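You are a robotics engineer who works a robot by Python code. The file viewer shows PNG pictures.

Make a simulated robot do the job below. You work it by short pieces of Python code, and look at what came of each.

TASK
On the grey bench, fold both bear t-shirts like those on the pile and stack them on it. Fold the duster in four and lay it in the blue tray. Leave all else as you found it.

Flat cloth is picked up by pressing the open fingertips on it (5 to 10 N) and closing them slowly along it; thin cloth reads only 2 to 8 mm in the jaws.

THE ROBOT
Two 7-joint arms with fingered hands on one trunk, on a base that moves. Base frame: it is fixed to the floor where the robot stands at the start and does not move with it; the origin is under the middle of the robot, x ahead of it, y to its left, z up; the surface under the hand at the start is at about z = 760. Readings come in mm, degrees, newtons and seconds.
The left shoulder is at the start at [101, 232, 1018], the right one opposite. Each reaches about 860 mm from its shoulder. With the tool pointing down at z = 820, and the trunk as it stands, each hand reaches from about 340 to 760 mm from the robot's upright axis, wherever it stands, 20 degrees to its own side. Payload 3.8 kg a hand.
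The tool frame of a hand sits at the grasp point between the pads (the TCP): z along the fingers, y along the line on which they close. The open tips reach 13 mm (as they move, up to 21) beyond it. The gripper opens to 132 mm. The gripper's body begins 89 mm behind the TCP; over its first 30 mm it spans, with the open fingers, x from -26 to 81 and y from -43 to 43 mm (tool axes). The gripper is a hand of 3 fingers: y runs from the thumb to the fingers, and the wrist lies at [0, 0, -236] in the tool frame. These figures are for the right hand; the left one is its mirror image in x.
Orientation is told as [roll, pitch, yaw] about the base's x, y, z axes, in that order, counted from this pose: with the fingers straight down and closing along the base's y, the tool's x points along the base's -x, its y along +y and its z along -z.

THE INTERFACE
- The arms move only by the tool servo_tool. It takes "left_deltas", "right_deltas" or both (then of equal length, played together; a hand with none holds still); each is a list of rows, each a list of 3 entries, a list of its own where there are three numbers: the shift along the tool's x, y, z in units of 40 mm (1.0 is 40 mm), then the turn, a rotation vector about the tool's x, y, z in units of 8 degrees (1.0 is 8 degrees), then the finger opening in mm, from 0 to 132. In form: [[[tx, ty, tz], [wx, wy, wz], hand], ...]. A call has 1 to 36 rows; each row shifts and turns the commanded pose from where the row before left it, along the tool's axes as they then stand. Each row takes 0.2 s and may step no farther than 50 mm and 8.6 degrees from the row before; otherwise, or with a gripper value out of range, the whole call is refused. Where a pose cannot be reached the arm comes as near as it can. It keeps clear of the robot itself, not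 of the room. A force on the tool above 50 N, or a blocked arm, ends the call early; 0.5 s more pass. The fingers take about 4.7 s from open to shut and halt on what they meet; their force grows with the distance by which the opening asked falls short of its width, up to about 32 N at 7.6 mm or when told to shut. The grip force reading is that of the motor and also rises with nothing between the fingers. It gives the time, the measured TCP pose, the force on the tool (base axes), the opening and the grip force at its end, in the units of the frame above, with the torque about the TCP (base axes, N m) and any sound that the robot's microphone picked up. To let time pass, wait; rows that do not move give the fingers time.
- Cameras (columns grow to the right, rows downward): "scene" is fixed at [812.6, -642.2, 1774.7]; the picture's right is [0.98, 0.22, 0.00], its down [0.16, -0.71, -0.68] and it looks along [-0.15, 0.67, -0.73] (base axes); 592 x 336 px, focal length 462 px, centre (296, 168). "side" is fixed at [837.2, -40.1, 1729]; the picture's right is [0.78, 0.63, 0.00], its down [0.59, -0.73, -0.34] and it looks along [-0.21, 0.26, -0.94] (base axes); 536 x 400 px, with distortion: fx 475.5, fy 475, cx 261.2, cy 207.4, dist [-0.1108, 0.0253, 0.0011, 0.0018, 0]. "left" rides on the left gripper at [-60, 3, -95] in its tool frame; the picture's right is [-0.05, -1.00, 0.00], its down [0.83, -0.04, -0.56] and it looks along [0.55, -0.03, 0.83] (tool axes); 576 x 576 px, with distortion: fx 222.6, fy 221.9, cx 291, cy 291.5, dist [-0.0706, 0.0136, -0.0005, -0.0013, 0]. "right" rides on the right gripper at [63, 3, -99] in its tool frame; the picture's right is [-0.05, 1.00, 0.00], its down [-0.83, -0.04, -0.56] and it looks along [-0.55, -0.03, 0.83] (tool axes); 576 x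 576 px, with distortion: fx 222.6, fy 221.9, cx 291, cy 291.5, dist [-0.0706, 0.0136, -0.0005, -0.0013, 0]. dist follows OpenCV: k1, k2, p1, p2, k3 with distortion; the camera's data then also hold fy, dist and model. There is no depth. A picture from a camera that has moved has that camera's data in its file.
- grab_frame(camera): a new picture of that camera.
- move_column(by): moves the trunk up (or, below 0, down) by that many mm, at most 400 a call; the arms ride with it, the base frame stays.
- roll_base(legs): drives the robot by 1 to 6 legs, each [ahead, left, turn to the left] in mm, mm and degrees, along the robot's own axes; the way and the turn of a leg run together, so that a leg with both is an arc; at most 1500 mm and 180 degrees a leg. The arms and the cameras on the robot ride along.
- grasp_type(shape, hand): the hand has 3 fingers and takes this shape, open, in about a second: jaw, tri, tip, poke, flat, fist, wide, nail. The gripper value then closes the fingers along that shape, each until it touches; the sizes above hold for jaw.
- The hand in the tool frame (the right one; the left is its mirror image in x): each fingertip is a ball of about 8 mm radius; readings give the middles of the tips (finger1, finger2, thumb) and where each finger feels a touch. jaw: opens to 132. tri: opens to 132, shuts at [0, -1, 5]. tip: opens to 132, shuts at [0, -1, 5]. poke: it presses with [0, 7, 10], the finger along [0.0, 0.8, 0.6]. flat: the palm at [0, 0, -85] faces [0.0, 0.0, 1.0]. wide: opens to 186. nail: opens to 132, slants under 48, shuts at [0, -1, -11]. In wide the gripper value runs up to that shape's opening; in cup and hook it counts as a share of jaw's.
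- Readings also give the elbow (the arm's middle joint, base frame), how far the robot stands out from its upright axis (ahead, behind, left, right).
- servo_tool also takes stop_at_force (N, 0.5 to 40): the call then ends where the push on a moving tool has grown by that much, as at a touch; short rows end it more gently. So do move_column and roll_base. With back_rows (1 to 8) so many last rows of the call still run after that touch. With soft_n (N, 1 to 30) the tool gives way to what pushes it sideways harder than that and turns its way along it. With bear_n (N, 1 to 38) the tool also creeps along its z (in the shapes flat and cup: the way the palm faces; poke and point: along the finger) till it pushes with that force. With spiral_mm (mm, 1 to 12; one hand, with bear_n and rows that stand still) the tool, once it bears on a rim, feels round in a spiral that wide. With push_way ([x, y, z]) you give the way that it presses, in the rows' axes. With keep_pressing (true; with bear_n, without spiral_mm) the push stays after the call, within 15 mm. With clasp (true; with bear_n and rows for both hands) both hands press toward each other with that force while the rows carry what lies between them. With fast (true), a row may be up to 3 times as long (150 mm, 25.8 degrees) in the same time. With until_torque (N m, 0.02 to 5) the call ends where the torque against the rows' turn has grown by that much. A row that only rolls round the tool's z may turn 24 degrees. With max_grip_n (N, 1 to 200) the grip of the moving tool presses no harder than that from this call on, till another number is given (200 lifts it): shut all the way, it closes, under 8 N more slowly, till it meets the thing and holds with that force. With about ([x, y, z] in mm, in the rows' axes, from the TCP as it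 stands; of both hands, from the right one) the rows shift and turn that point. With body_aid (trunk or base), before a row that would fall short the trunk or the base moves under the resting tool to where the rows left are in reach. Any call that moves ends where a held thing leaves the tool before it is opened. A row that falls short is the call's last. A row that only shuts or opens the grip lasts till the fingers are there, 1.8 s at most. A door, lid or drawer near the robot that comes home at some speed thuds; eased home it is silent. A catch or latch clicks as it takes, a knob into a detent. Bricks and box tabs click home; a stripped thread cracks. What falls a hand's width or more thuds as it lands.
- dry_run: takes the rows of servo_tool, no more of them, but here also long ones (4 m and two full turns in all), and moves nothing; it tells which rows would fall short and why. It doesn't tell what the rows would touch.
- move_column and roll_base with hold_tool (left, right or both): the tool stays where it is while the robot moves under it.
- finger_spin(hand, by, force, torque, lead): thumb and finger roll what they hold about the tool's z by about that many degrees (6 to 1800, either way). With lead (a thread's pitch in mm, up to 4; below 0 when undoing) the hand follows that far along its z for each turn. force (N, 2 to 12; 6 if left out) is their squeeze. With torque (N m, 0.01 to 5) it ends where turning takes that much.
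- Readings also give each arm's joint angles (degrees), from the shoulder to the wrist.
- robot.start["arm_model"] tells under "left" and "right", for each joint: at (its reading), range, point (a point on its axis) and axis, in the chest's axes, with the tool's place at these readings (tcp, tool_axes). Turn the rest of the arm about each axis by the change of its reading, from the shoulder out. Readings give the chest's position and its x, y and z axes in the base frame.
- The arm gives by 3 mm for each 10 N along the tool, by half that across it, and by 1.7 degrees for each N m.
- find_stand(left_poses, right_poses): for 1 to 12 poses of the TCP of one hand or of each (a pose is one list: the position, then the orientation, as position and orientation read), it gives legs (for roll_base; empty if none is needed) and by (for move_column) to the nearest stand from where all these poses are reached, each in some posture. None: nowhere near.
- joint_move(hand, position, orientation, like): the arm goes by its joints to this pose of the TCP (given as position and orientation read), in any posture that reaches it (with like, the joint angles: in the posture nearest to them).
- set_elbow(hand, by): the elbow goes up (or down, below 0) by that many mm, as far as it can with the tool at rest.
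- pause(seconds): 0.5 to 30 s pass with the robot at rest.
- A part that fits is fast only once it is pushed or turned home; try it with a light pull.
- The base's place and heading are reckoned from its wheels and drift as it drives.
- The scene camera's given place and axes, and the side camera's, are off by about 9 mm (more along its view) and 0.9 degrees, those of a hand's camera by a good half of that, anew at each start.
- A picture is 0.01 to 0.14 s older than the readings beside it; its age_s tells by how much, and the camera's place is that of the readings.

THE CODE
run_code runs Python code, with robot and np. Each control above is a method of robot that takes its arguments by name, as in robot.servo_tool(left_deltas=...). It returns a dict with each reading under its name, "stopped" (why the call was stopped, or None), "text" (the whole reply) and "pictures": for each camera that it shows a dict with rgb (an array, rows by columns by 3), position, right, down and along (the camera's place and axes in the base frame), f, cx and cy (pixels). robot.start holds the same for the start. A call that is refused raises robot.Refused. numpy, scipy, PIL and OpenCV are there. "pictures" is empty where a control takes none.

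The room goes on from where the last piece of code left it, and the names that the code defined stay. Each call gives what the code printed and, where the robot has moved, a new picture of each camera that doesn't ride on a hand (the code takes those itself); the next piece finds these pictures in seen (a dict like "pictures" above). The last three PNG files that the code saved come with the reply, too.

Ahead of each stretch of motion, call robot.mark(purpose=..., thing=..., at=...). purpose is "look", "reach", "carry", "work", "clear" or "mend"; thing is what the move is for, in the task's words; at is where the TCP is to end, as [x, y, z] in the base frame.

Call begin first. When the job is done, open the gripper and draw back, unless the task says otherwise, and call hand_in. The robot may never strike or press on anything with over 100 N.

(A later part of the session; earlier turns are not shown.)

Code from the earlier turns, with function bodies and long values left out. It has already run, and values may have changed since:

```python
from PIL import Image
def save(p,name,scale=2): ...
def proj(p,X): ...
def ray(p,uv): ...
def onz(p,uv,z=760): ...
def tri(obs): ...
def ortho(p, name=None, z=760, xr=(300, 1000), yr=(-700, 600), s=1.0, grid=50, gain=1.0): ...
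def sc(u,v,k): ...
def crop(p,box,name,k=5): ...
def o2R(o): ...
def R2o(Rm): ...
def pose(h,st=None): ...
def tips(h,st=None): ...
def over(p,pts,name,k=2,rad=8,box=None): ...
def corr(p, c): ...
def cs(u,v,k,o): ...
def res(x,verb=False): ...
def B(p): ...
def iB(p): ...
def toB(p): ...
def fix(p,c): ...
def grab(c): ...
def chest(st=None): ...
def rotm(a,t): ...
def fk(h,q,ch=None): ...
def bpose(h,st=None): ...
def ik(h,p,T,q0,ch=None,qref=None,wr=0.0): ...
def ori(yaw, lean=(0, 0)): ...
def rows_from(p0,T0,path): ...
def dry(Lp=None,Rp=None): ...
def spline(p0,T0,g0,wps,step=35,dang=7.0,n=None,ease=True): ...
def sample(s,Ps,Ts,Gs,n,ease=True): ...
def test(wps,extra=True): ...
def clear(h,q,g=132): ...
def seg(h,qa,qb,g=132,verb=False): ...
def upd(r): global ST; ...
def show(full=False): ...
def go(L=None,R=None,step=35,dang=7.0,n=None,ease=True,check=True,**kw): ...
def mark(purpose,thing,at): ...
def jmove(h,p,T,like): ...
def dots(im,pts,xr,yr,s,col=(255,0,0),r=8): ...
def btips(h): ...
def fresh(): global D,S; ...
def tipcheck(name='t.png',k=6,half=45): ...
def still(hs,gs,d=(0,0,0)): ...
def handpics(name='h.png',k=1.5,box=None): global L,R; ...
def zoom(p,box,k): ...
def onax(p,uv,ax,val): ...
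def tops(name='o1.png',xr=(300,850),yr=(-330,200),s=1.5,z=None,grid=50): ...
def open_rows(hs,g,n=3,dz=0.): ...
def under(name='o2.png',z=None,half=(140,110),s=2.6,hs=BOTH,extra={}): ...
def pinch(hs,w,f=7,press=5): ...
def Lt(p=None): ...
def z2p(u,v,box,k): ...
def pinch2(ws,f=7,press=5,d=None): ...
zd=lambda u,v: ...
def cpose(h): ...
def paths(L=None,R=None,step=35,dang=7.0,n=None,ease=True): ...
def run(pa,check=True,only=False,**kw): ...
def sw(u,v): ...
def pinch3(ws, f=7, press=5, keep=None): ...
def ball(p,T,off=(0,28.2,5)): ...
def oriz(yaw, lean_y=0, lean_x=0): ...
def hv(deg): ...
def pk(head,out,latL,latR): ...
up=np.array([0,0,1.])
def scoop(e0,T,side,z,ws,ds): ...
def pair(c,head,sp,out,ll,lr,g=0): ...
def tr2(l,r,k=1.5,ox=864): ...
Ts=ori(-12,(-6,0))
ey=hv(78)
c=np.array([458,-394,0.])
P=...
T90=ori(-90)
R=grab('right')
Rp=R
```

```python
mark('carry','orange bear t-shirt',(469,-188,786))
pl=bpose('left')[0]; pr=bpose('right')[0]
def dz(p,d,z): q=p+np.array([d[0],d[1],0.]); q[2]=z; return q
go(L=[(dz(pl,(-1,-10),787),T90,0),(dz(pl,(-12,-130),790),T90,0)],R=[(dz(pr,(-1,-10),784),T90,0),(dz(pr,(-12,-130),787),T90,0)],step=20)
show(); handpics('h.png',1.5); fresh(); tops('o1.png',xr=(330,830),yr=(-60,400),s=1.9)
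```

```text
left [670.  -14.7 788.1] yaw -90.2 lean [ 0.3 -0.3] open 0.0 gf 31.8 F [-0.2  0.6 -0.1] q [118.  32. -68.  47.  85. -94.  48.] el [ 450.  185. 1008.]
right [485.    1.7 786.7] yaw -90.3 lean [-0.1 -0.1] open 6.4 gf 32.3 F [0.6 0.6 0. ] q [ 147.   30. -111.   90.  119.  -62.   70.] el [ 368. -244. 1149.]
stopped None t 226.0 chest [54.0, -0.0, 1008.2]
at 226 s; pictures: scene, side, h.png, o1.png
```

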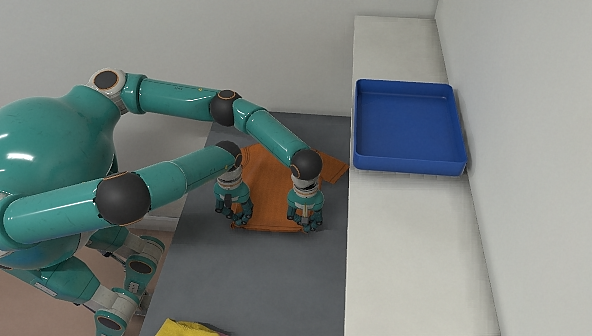

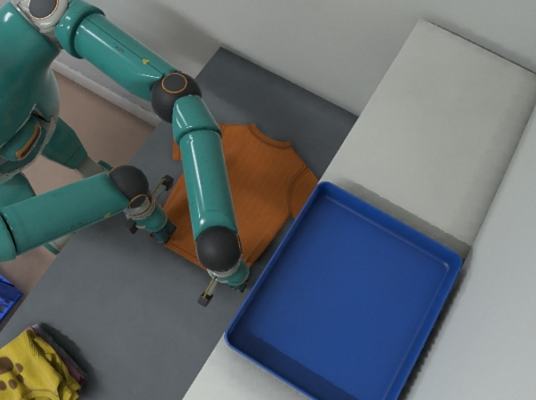

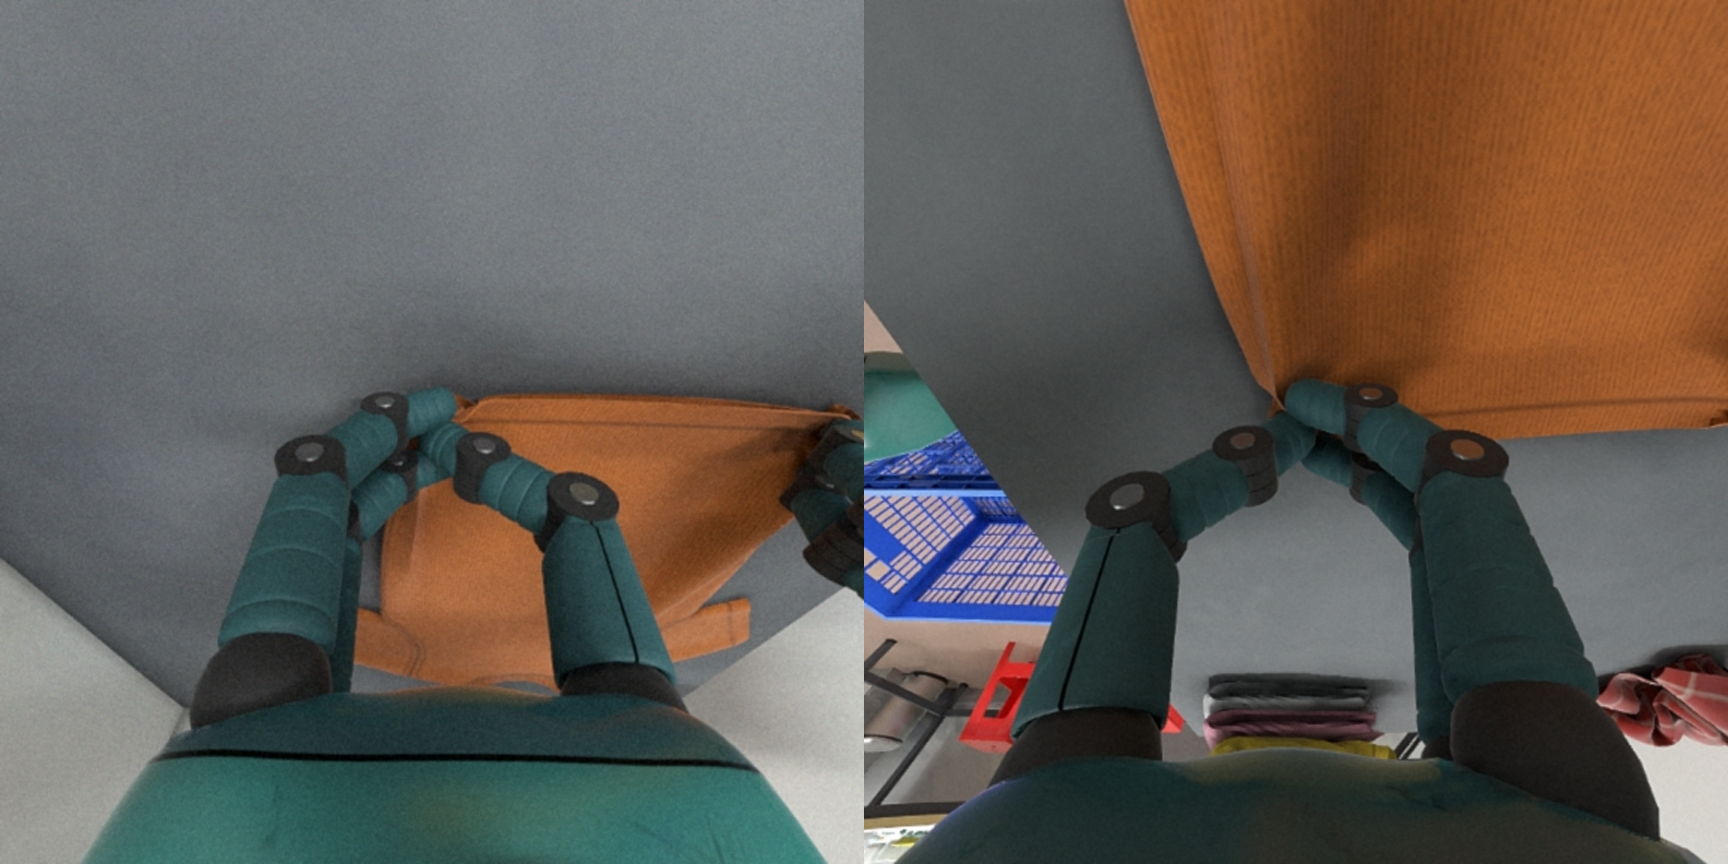

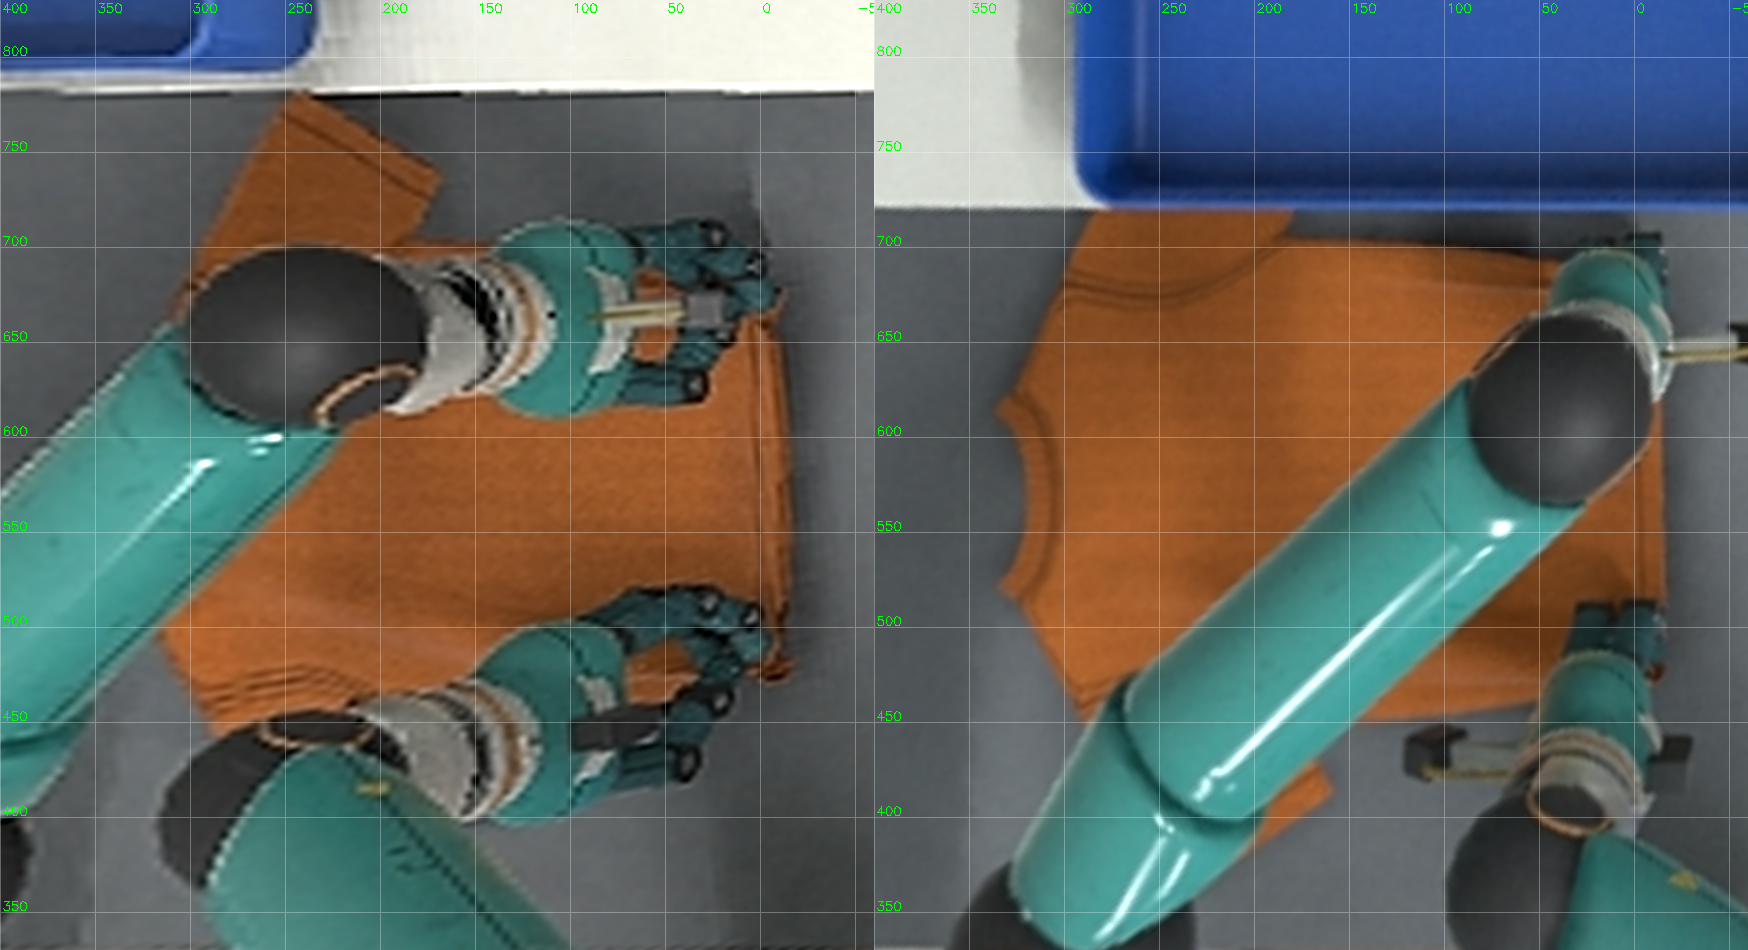

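```python
go(L=[(np.array([662,-130,789.]),T90,0),(np.array([657,-195,786.]),T90,0),(np.array([656.5,-203,779.]),T90,0)],R=[(np.array([477,-111,787.]),T90,0),(np.array([472,-173,784.]),T90,0),(np.array([471.5,-181,779.]),T90,0)],step=20)
show(); handpics('h.png',1.5); fresh(); tops('o1.png',xr=(320,820),yr=(-250,210),s=1.9)
```

```text
NOT RUN: left hand would fall short: row 6, 7, 8, 9, 10, 11, 12 (row 6: joint 4 at its end (1 is at the shoulder); short by 10.0 mm and 0.0 degrees; no clear posture reaches the last pose from here; it does with the base 71.0 mm ahead and -71.0 to the left and the trunk moved by -150.0; with body_aid the robot looks for a place from which the rows are in reach)
left fingertips at the last pose, as now bent (base frame): [[683.0, -134.0, 775.0], [675.0, -111.0, 777.0], [679.0, -123.0, 780.0]]
right fingertips at the last pose, as now bent (base frame): [[493.0, -111.0, 777.0], [500.0, -134.0, 776.0], [489.0, -123.0, 780.0]]
Traceback (most recent call last):
  File "code91", line 1, in <module>
    go(L=[(np.array([662,-130,789.]),T90,0),(np.array([657,-195,786.]),T90,0),(np.array([656.5,-203,779.]),T90,0)],R=[(np.array([477,-111,787.]),T90,0),(np.array([472,-173,784.]),T90,0),(np.array([471.5,-181,779.]),T90,0)],step=20)
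    ~~^^^^^^^^^^^^^^^^^^^^^^^^^^^^^^^^^^^^^^^^^^^^^^^^^^^^^^^^^^^^^^^^^^^^^^^^^^^^^^^^^^^^^^^^^^^^^^^^^^^^^^^^^^^^^^^^^^^^^^^^^^^^^^^^^^^^^^^^^^^^^^^^^^^^^^^^^^^^^^^^^^^^^^^^^^^^^^^^^^^^^^^^^^^^^^^^^^^^^^^^^^^^^^^^^^^^^^^^^^^^^^^^^
  File "code13", line 34, in go
    return run(paths(L,R,step,dang,n,ease),check,**kw)
  File "code41", line 23, in run
    print('NOT RUN:',t[:700]); raise RuntimeError('short')
                               ^^^^^^^^^^^^^^^^^^^^^^^^^^^
RuntimeError: short
at 226 s; pictures: scene, side
```

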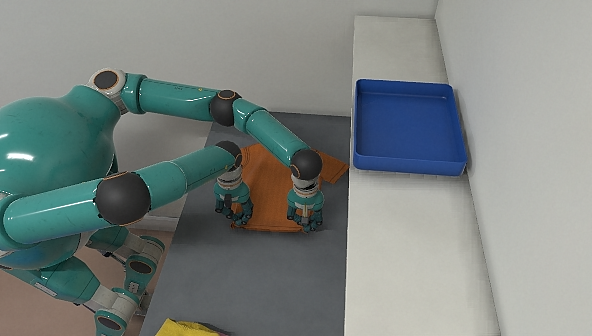

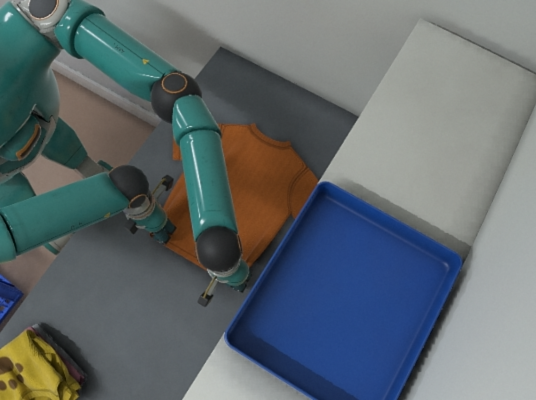

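```python
go(L=[(np.array([663,-110,789.]),ori(-90,(-3,12)),0),(np.array([658,-170,786.]),ori(-90,(-5,19)),0),(np.array([657.5,-178,781.]),ori(-90,(-5,20)),0)],R=[(np.array([478,-91,787.]),T90,0),(np.array([473,-149,784.]),T90,0),(np.array([472.5,-157,779.]),T90,0)],step=20)
show(); handpics('h.png',1.5); fresh(); tops('o1.png',xr=(320,820),yr=(-230,230),s=1.9)
```

```text
left [ 657.8 -177.9  781.9] yaw -89.0 lean [-4.9 19.9] open 0.0 gf 31.9 F [-0.6  1.5  1.2] q [117.  19. -63.  42.  85. -75.  52.] el [436. 123. 989.]
right [ 473.2 -156.6  779. ] yaw -89.7 lean [-0.3 -0.1] open 6.2 gf 32.0 F [0.8 1.1 0.8] q [ 147.   55. -119.  109.  112.  -58.   63.] el [ 330. -376. 1162.]
stopped None t 228.5 chest [53.9, 0.0, 1009.5]
at 229 s; pictures: scene, side, h.png, o1.png
```

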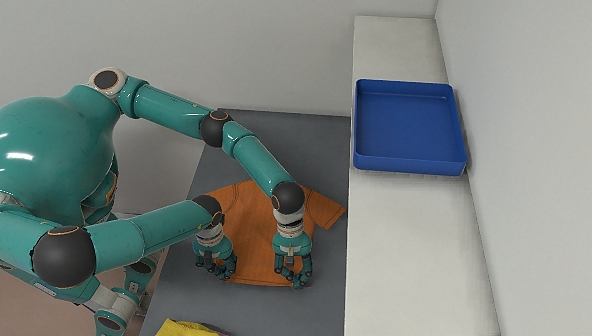

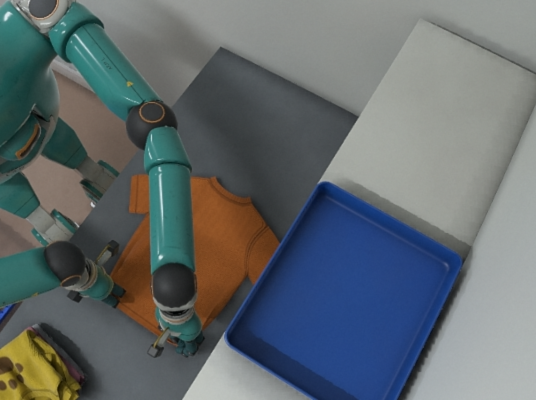

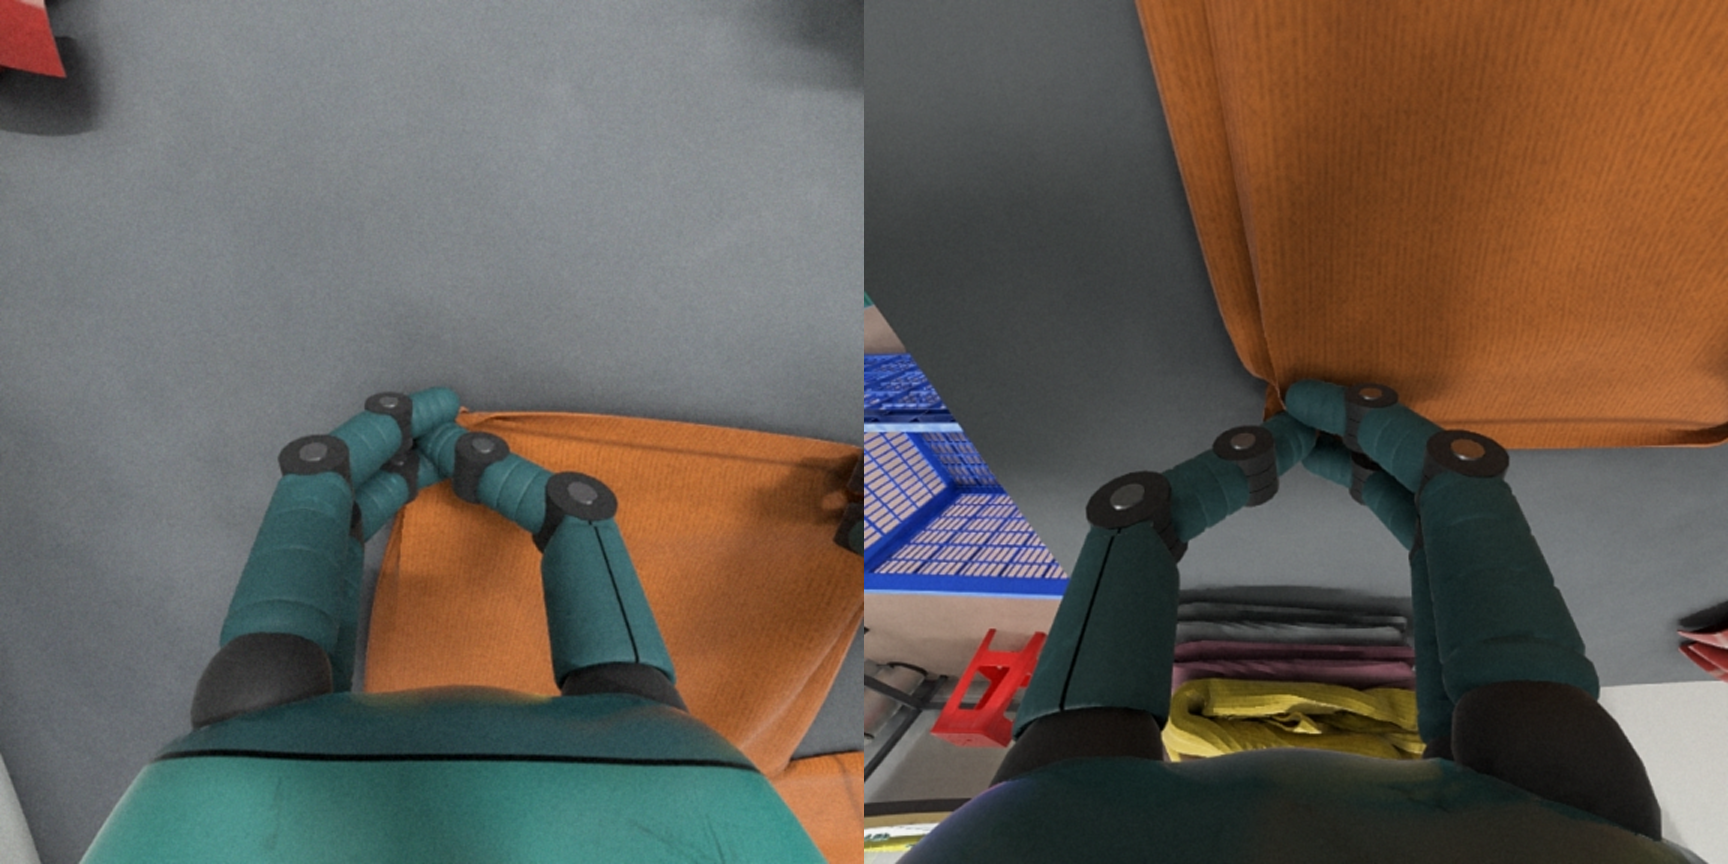

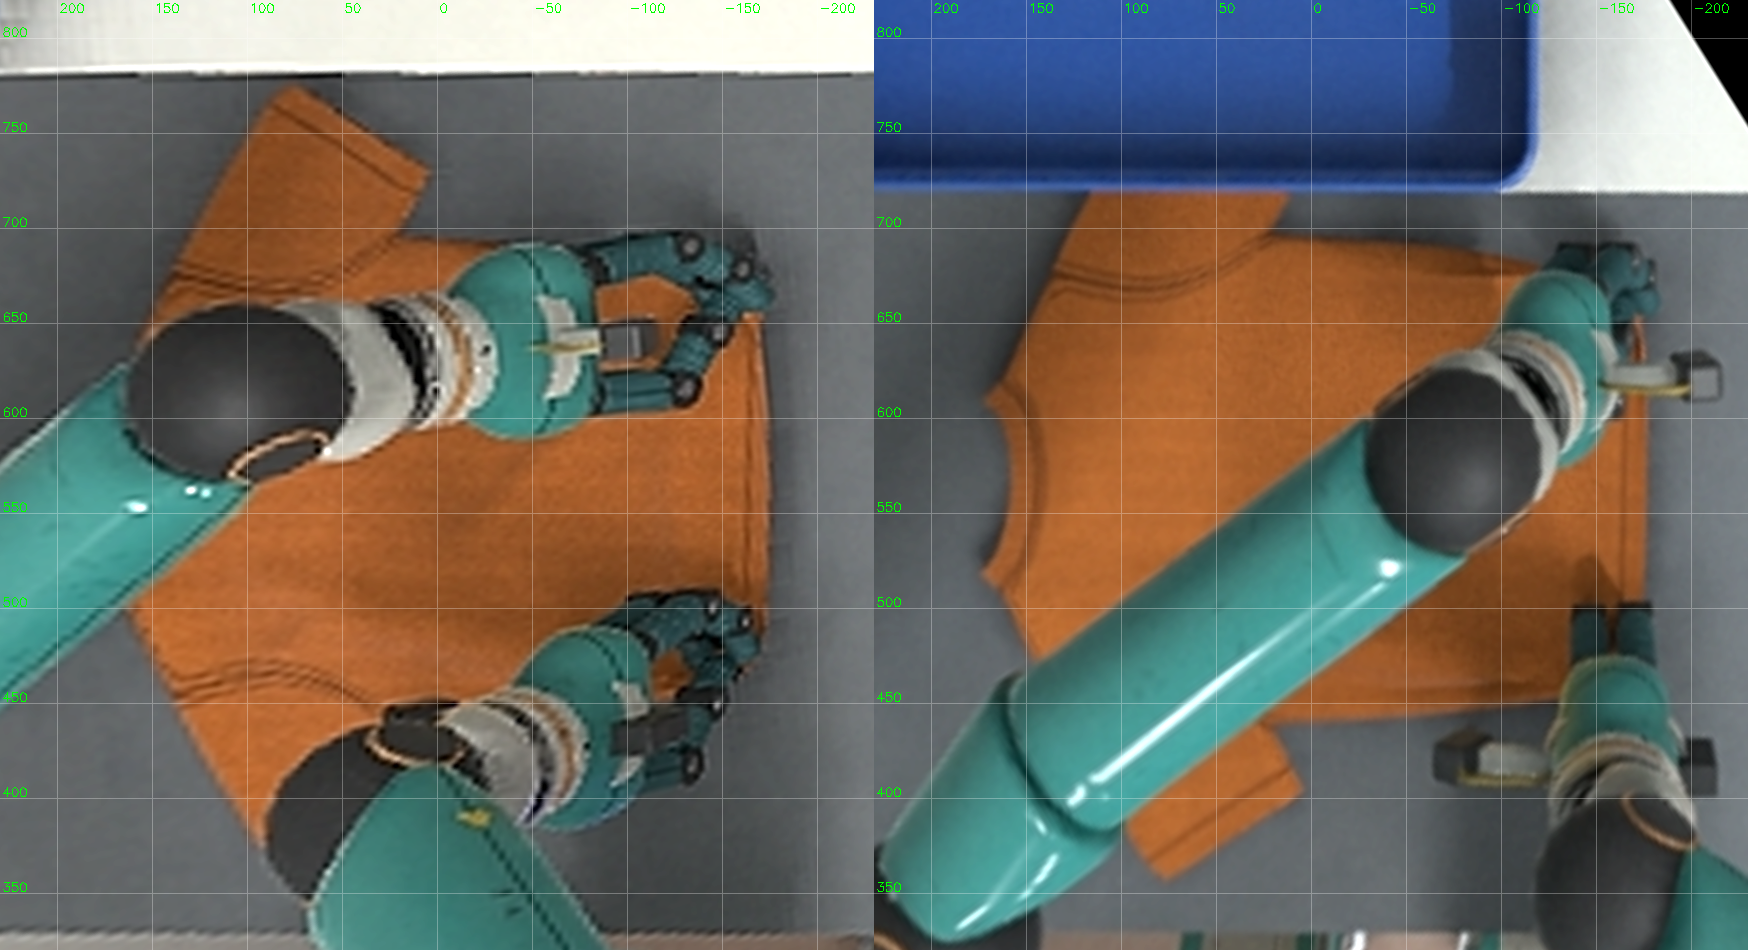

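```python
mark('reach','orange bear t-shirt',(389,62,800))
Tl=ori(-90,(-5,20))
P=[(np.array([657.5+d,-178,z]),Tl,g) for d,z,g in [(4,780.5,12),(8,780,18),(13,780,24),(18,780,30),(24,781,34),(28,790,34)]]
run({'left':P})
go(L=[(np.array([670,-150,835.]),ori(-90,(-4,16)),32),(np.array([520,10,860.]),ori(-90,(-1,6)),30),(np.array([392,60,830.]),T90,30),(np.array([388,62,803.]),T90,30)],step=38)
show(); handpics('h.png',1.5); fresh(); tops('o1.png',xr=(320,820),yr=(-230,230),s=1.9); under('o2.png',z=764,half=(90,90),s=4)
```

```text
left [388.7  62.5 802.6] yaw -90.1 lean [-0.1  0.3] open 30.8 gf 0.1 F [-0.1  0.1  0.1] q [108.  62. -63. 132.  94. -94. 102.] el [ 420.  360. 1013.]
right [ 473.1 -157.1  779.5] yaw -89.7 lean [0.2 0. ] open 3.8 gf 31.0 F [0.7 0.4 0.5] q [ 147.   54. -119.  108.  112.  -59.   62.] el [ 331. -377. 1162.]
stopped None t 233.9 chest [53.8, -0.1, 1009.8]
at 234 s; pictures: scene, side, h.png, o1.png, o2.png
```

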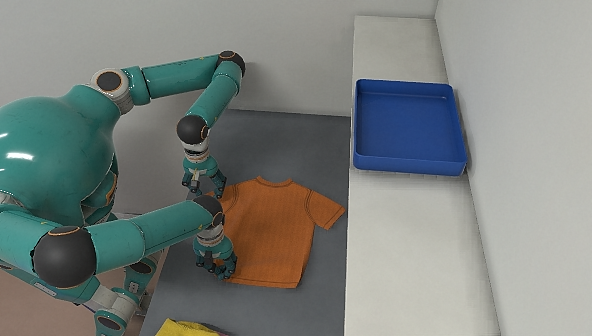

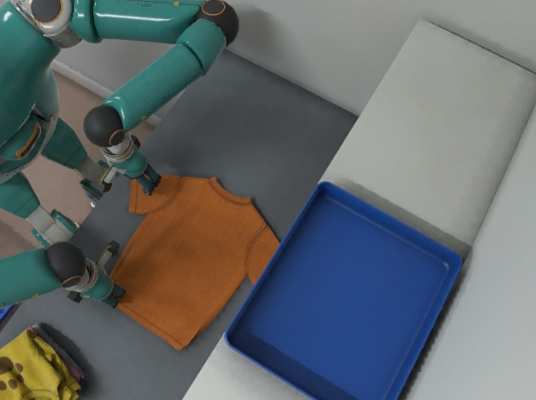

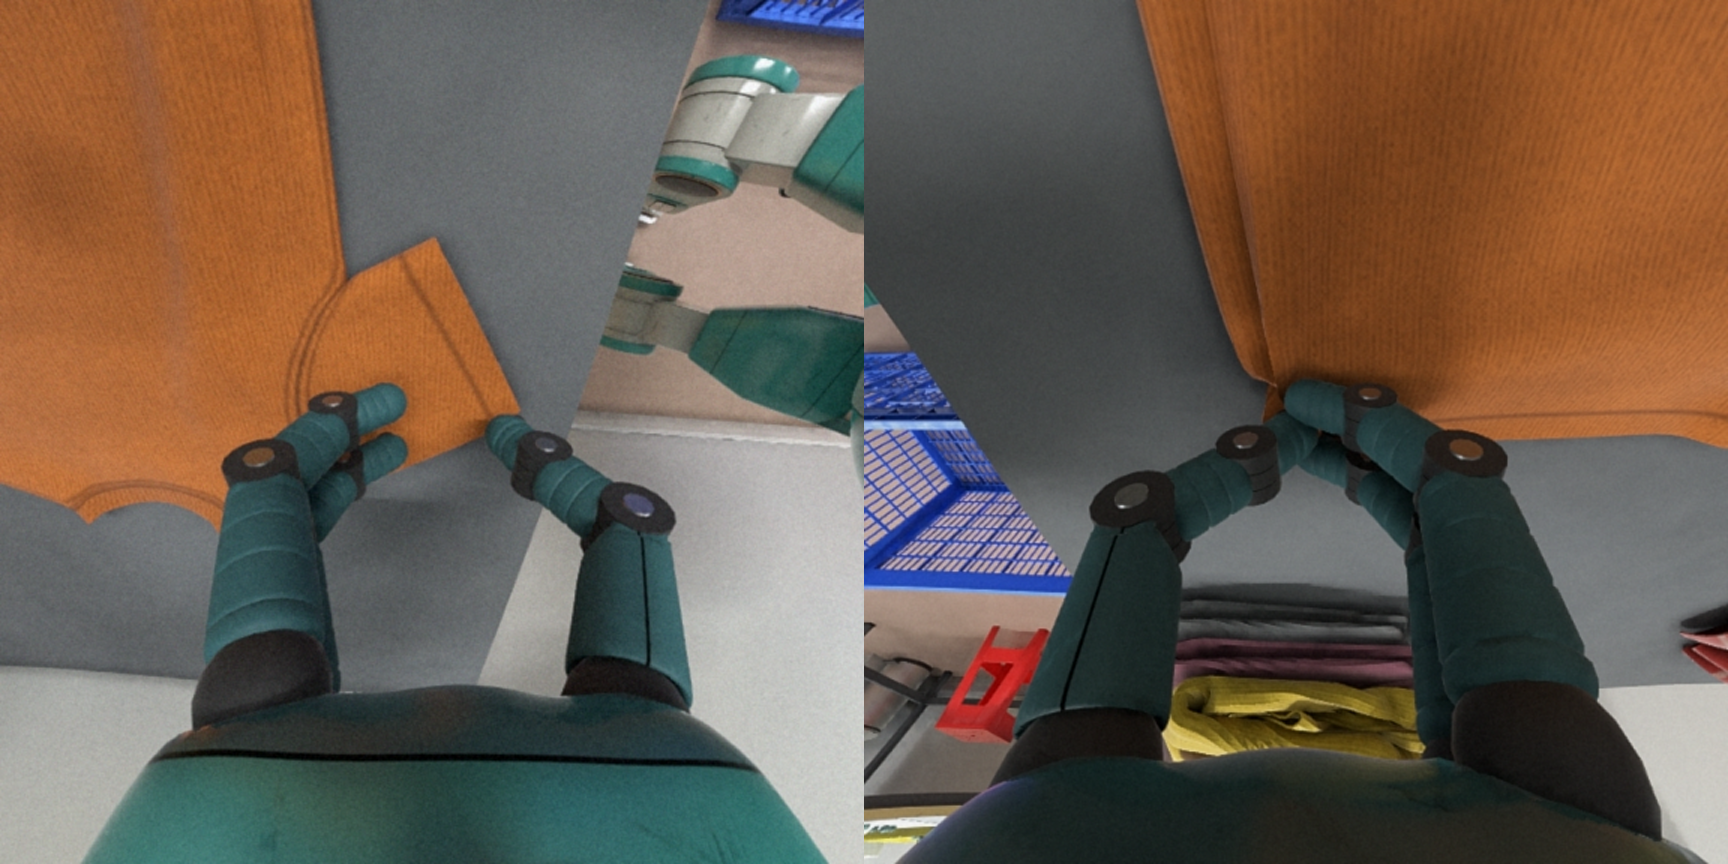

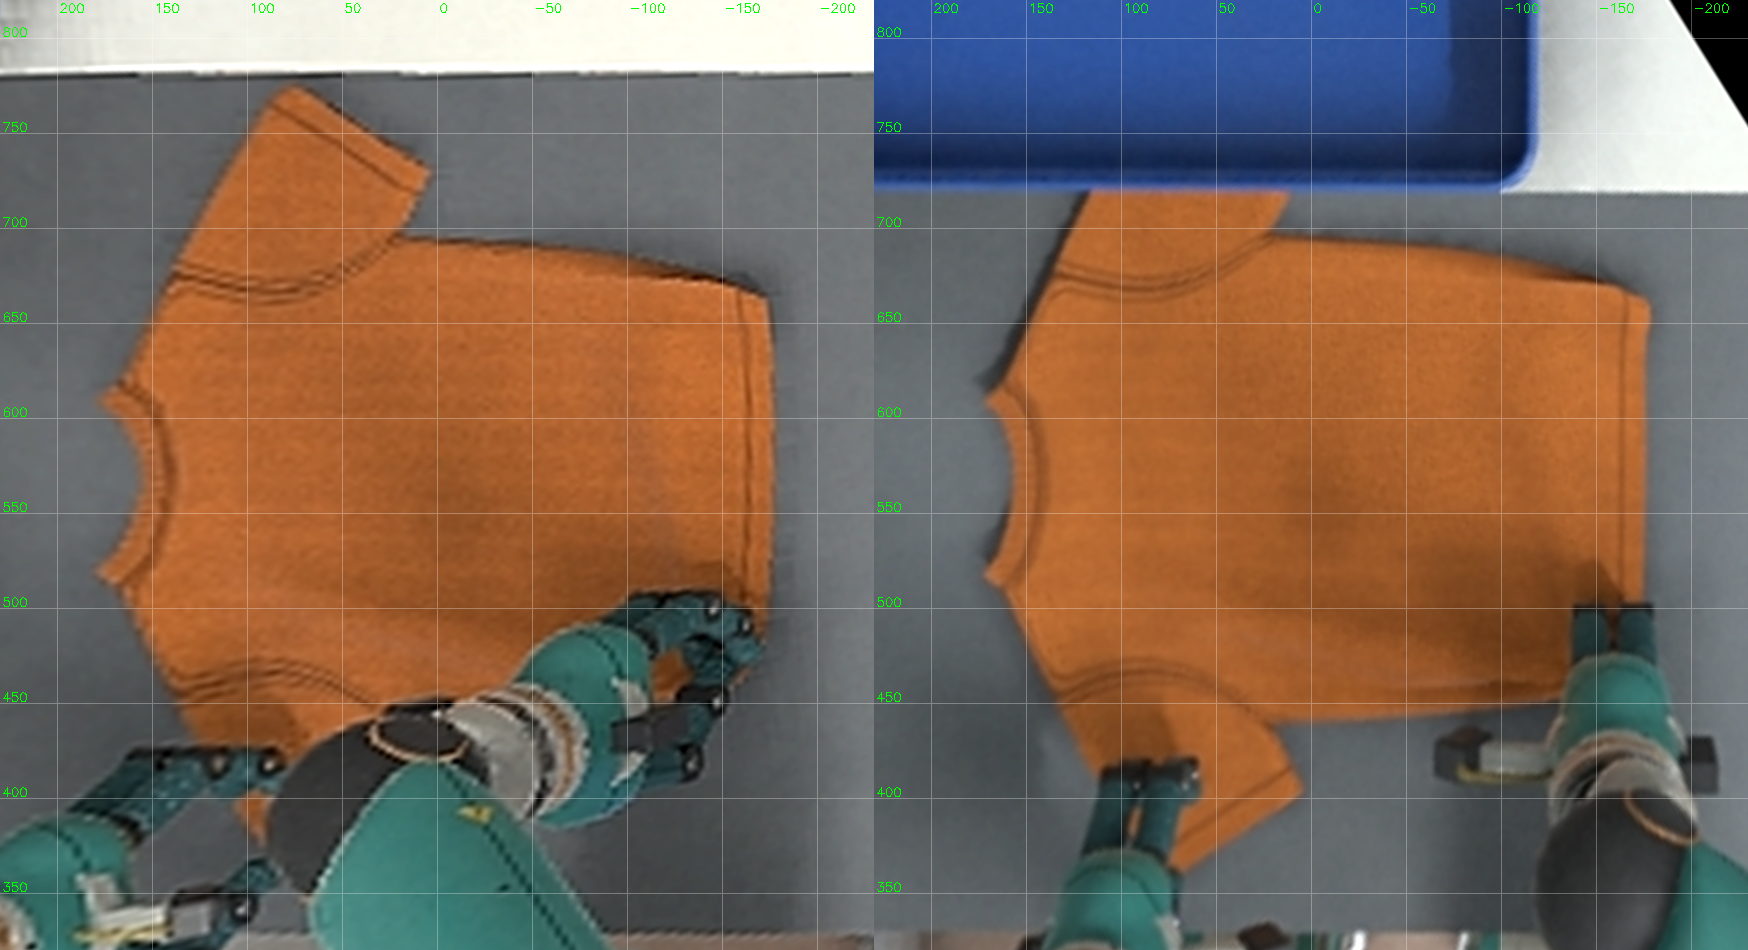

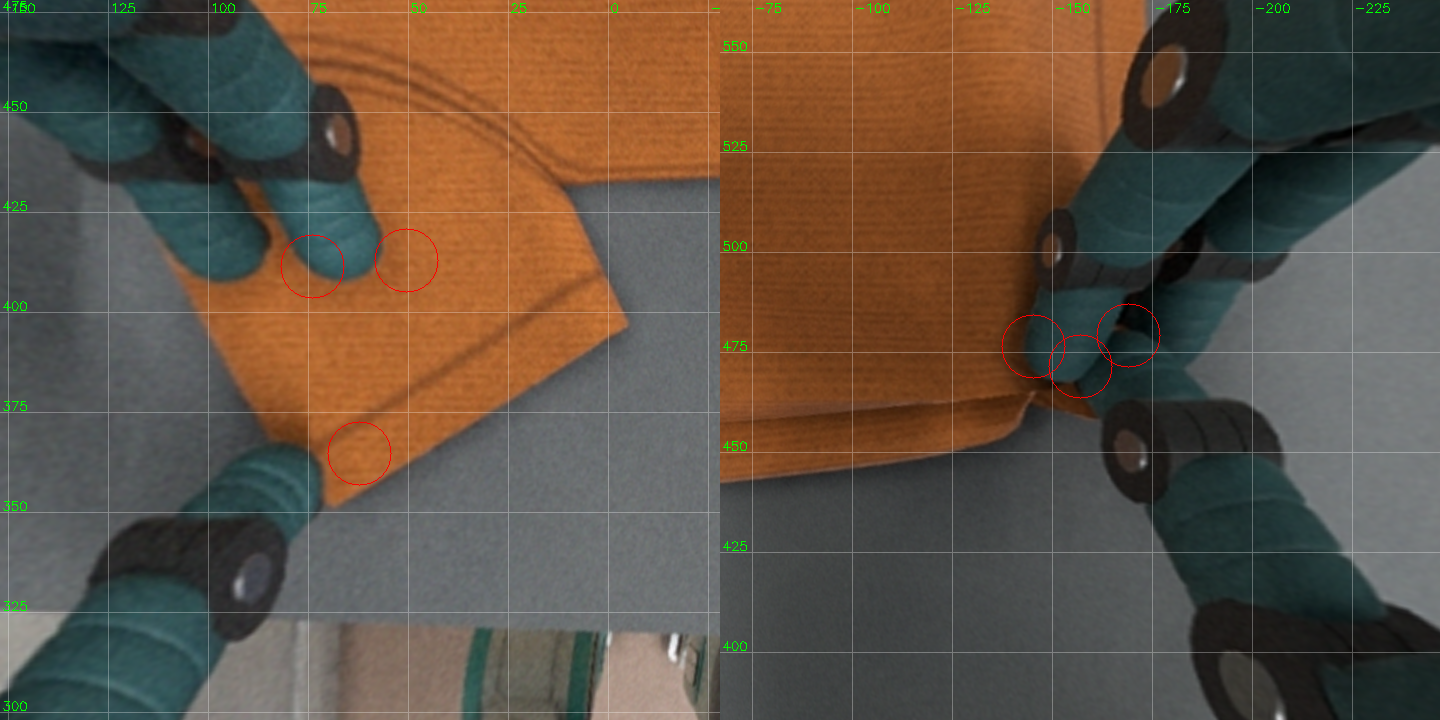

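```python
go(L=[(np.array([387,67,785.]),T90,30)],step=12)
pinch3({'left':30},f=7,press=5,keep={'left':(1,0,0)})
show()
mark('work','orange bear t-shirt',(565,67,790))
go(L=[(np.array([412,67,808.]),T90,0),(np.array([448,67,838.]),T90,0),(np.array([490,67,846.]),T90,0)],R=[(np.array([477,-157,792.]),T90,0),(np.array([488,-157,804.]),T90,0),(np.array([502,-157,808.]),T90,0)],step=16)
show(); handpics('h.png',1.5); fresh(); tops('o1.png',xr=(320,820),yr=(-230,230),s=1.9)
```

```text
left [398.4  66.7 774.1] yaw -90.2 lean [ 0.1 -0. ] open 10.2 gf 31.8 F [-4.3  0.5  8.9] q [104.  62. -65. 131.  89. -93.  99.] el [418. 365. 996.]
right [ 472.4 -157.3  779.5] yaw -89.7 lean [0.2 0. ] open 3.8 gf 32.1 F [0.9 0.4 0.5] q [ 147.   54. -119.  108.  112.  -59.   62.] el [ 331. -376. 1161.]
stopped None t 237.6 chest [53.0, -0.1, 1010.0]
left [490.7  67.7 846.6] yaw -90.2 lean [-0.2  0. ] open 7.0 gf 32.2 F [-0.1  0.2  0. ] q [ 112.   62.  -60.  111.   96. -100.   82.] el [ 423.  354. 1030.]
right [ 502.4 -156.7  808. ] yaw -90.2 lean [-0.2  0. ] open 3.8 gf 32.4 F [ 0.2 -0.   0. ] q [ 147.   54. -116.  101.  116.  -64.   58.] el [ 332. -373. 1164.]
stopped None t 240.0 chest [53.6, -0.1, 1009.9]
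at 241 s; pictures: scene, side, h.png, o1.png
```

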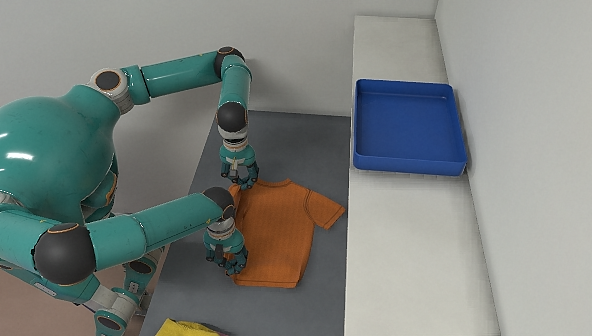

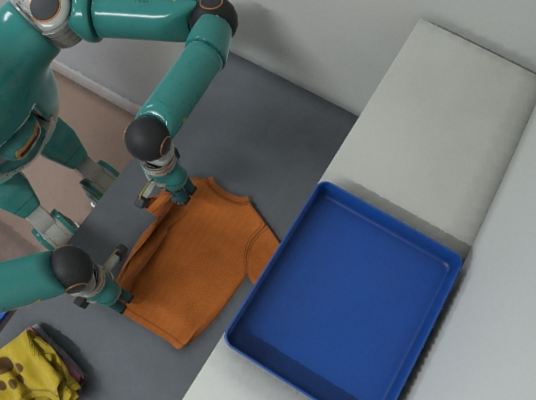

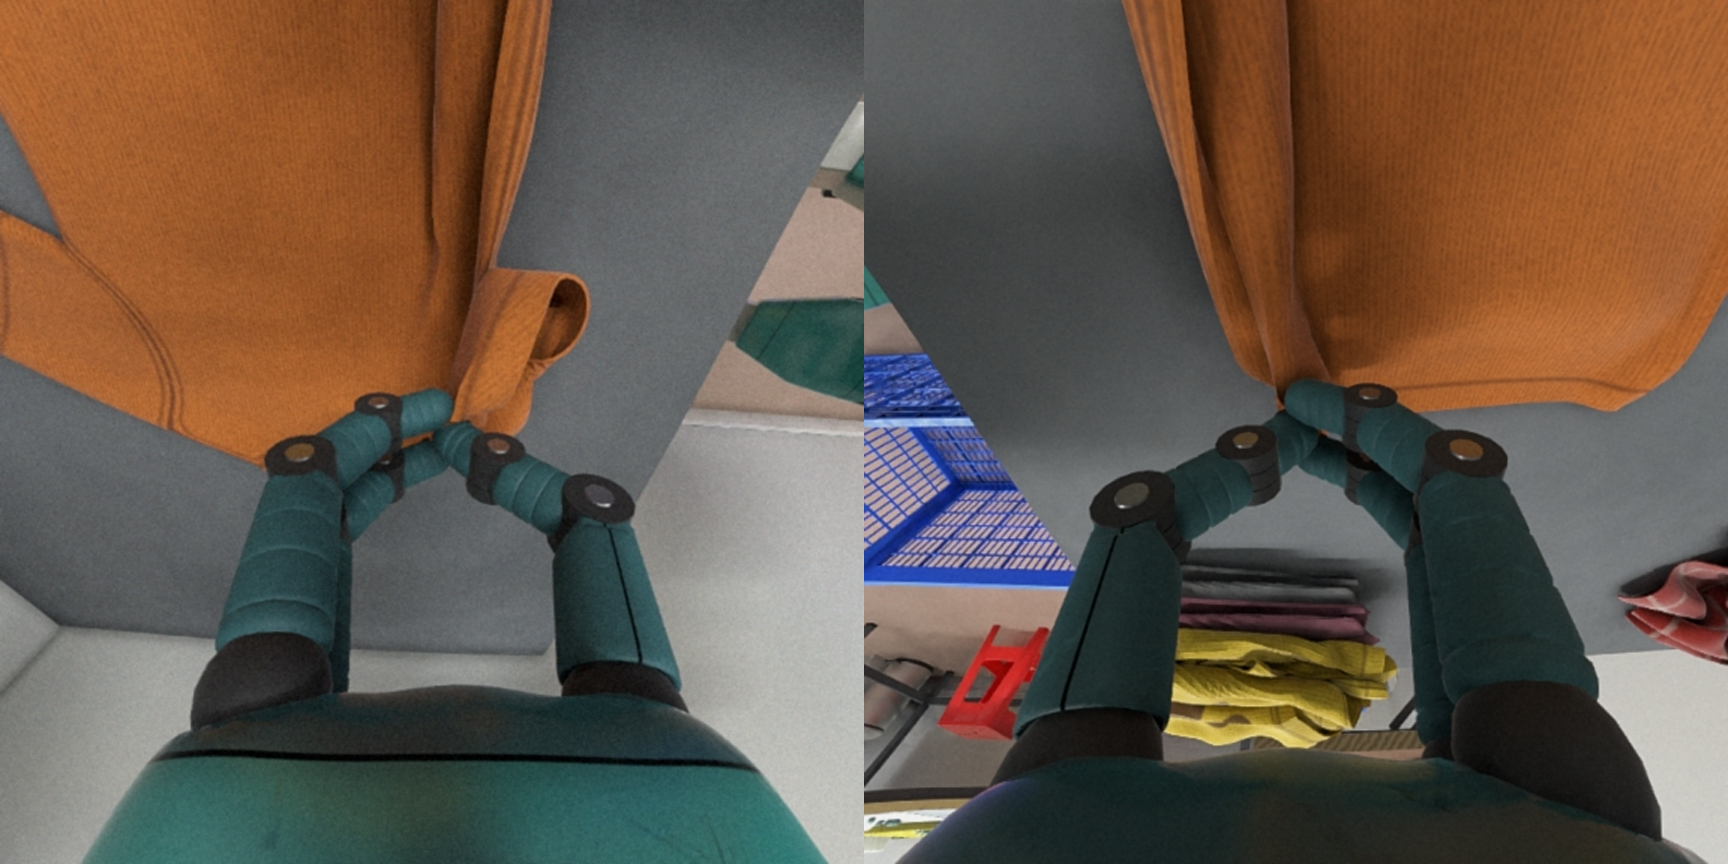

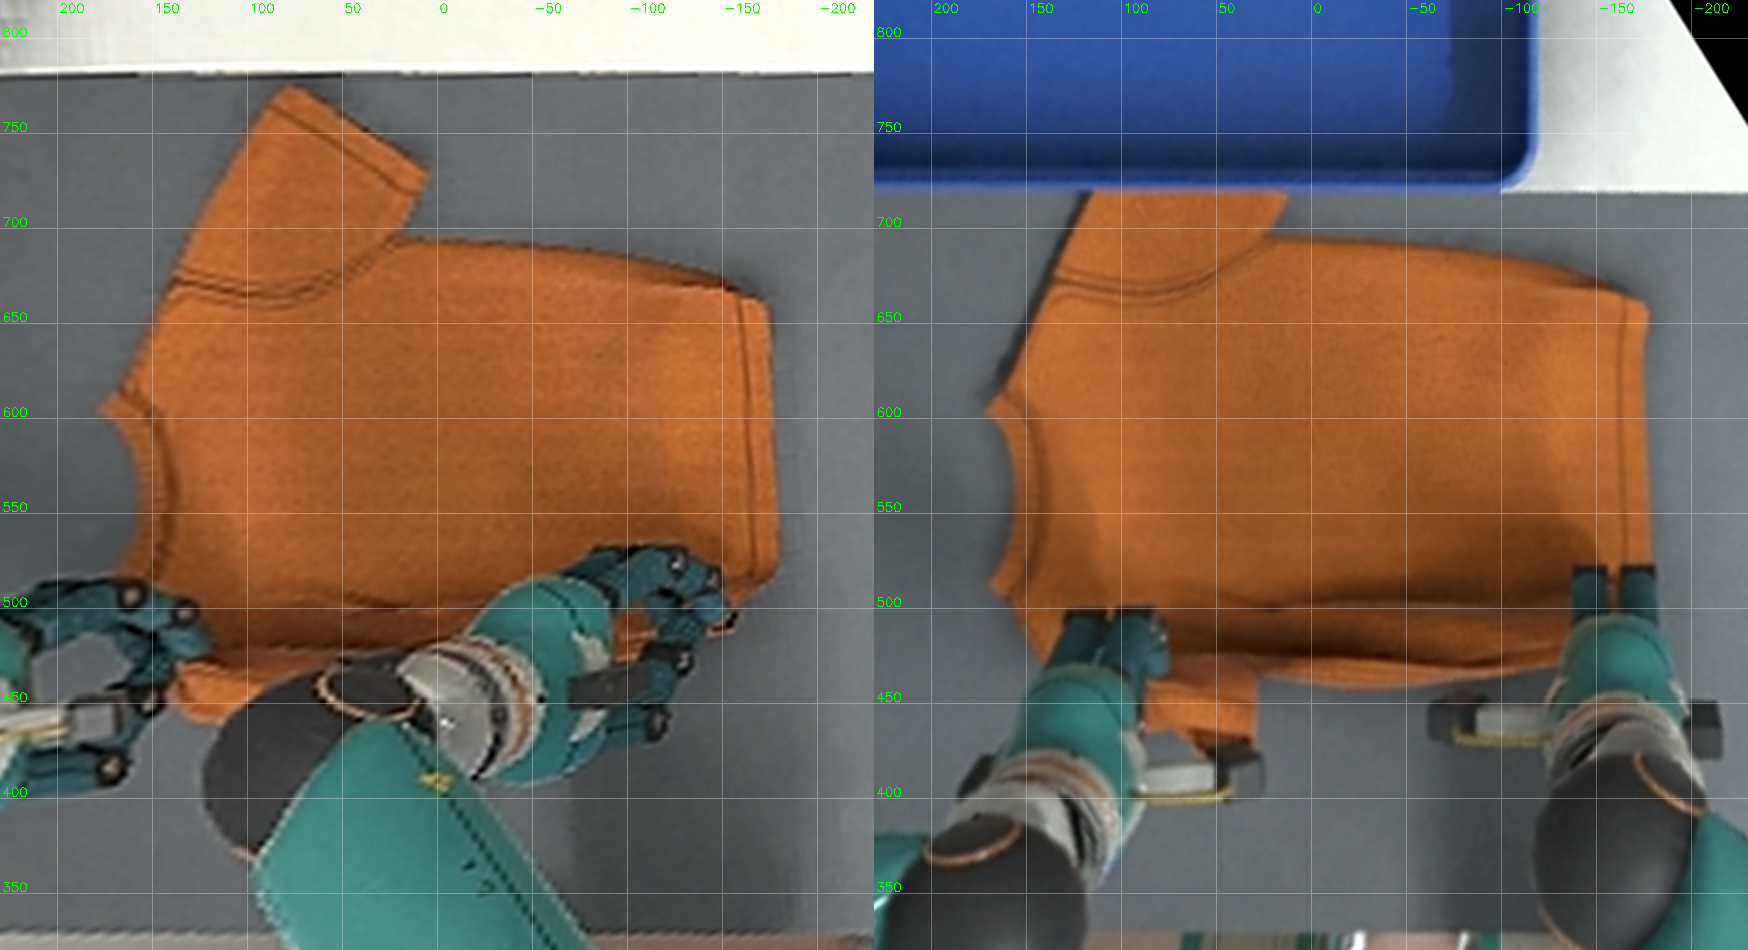

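```python
go(L=[(np.array([530,67,838.]),T90,0),(np.array([566,67,806.]),T90,0)],R=[(np.array([522,-157,806.]),T90,0),(np.array([538,-157,795.]),T90,0)],step=14)
show(); handpics('h.png',1.5); fresh(); tops('o1.png',xr=(400,820),yr=(-230,230),s=2.1)
```

```text
left [565.2  67.3 805.9] yaw -89.6 lean [-0.1  0.1] open 6.8 gf 31.9 F [-0.2  0.1  0.3] q [110.  57. -64.  95.  90. -96.  70.] el [ 432.  334. 1011.]
right [ 538.5 -157.   794.3] yaw -89.8 lean [-0.1 -0. ] open 3.7 gf 32.1 F [0.5 0.  0.2] q [ 144.   50. -116.   92.  117.  -64.   52.] el [ 348. -356. 1147.]
stopped None t 246.4 chest [53.7, 0.1, 1010.5]
at 247 s; pictures: scene, side, h.png, o1.png
```

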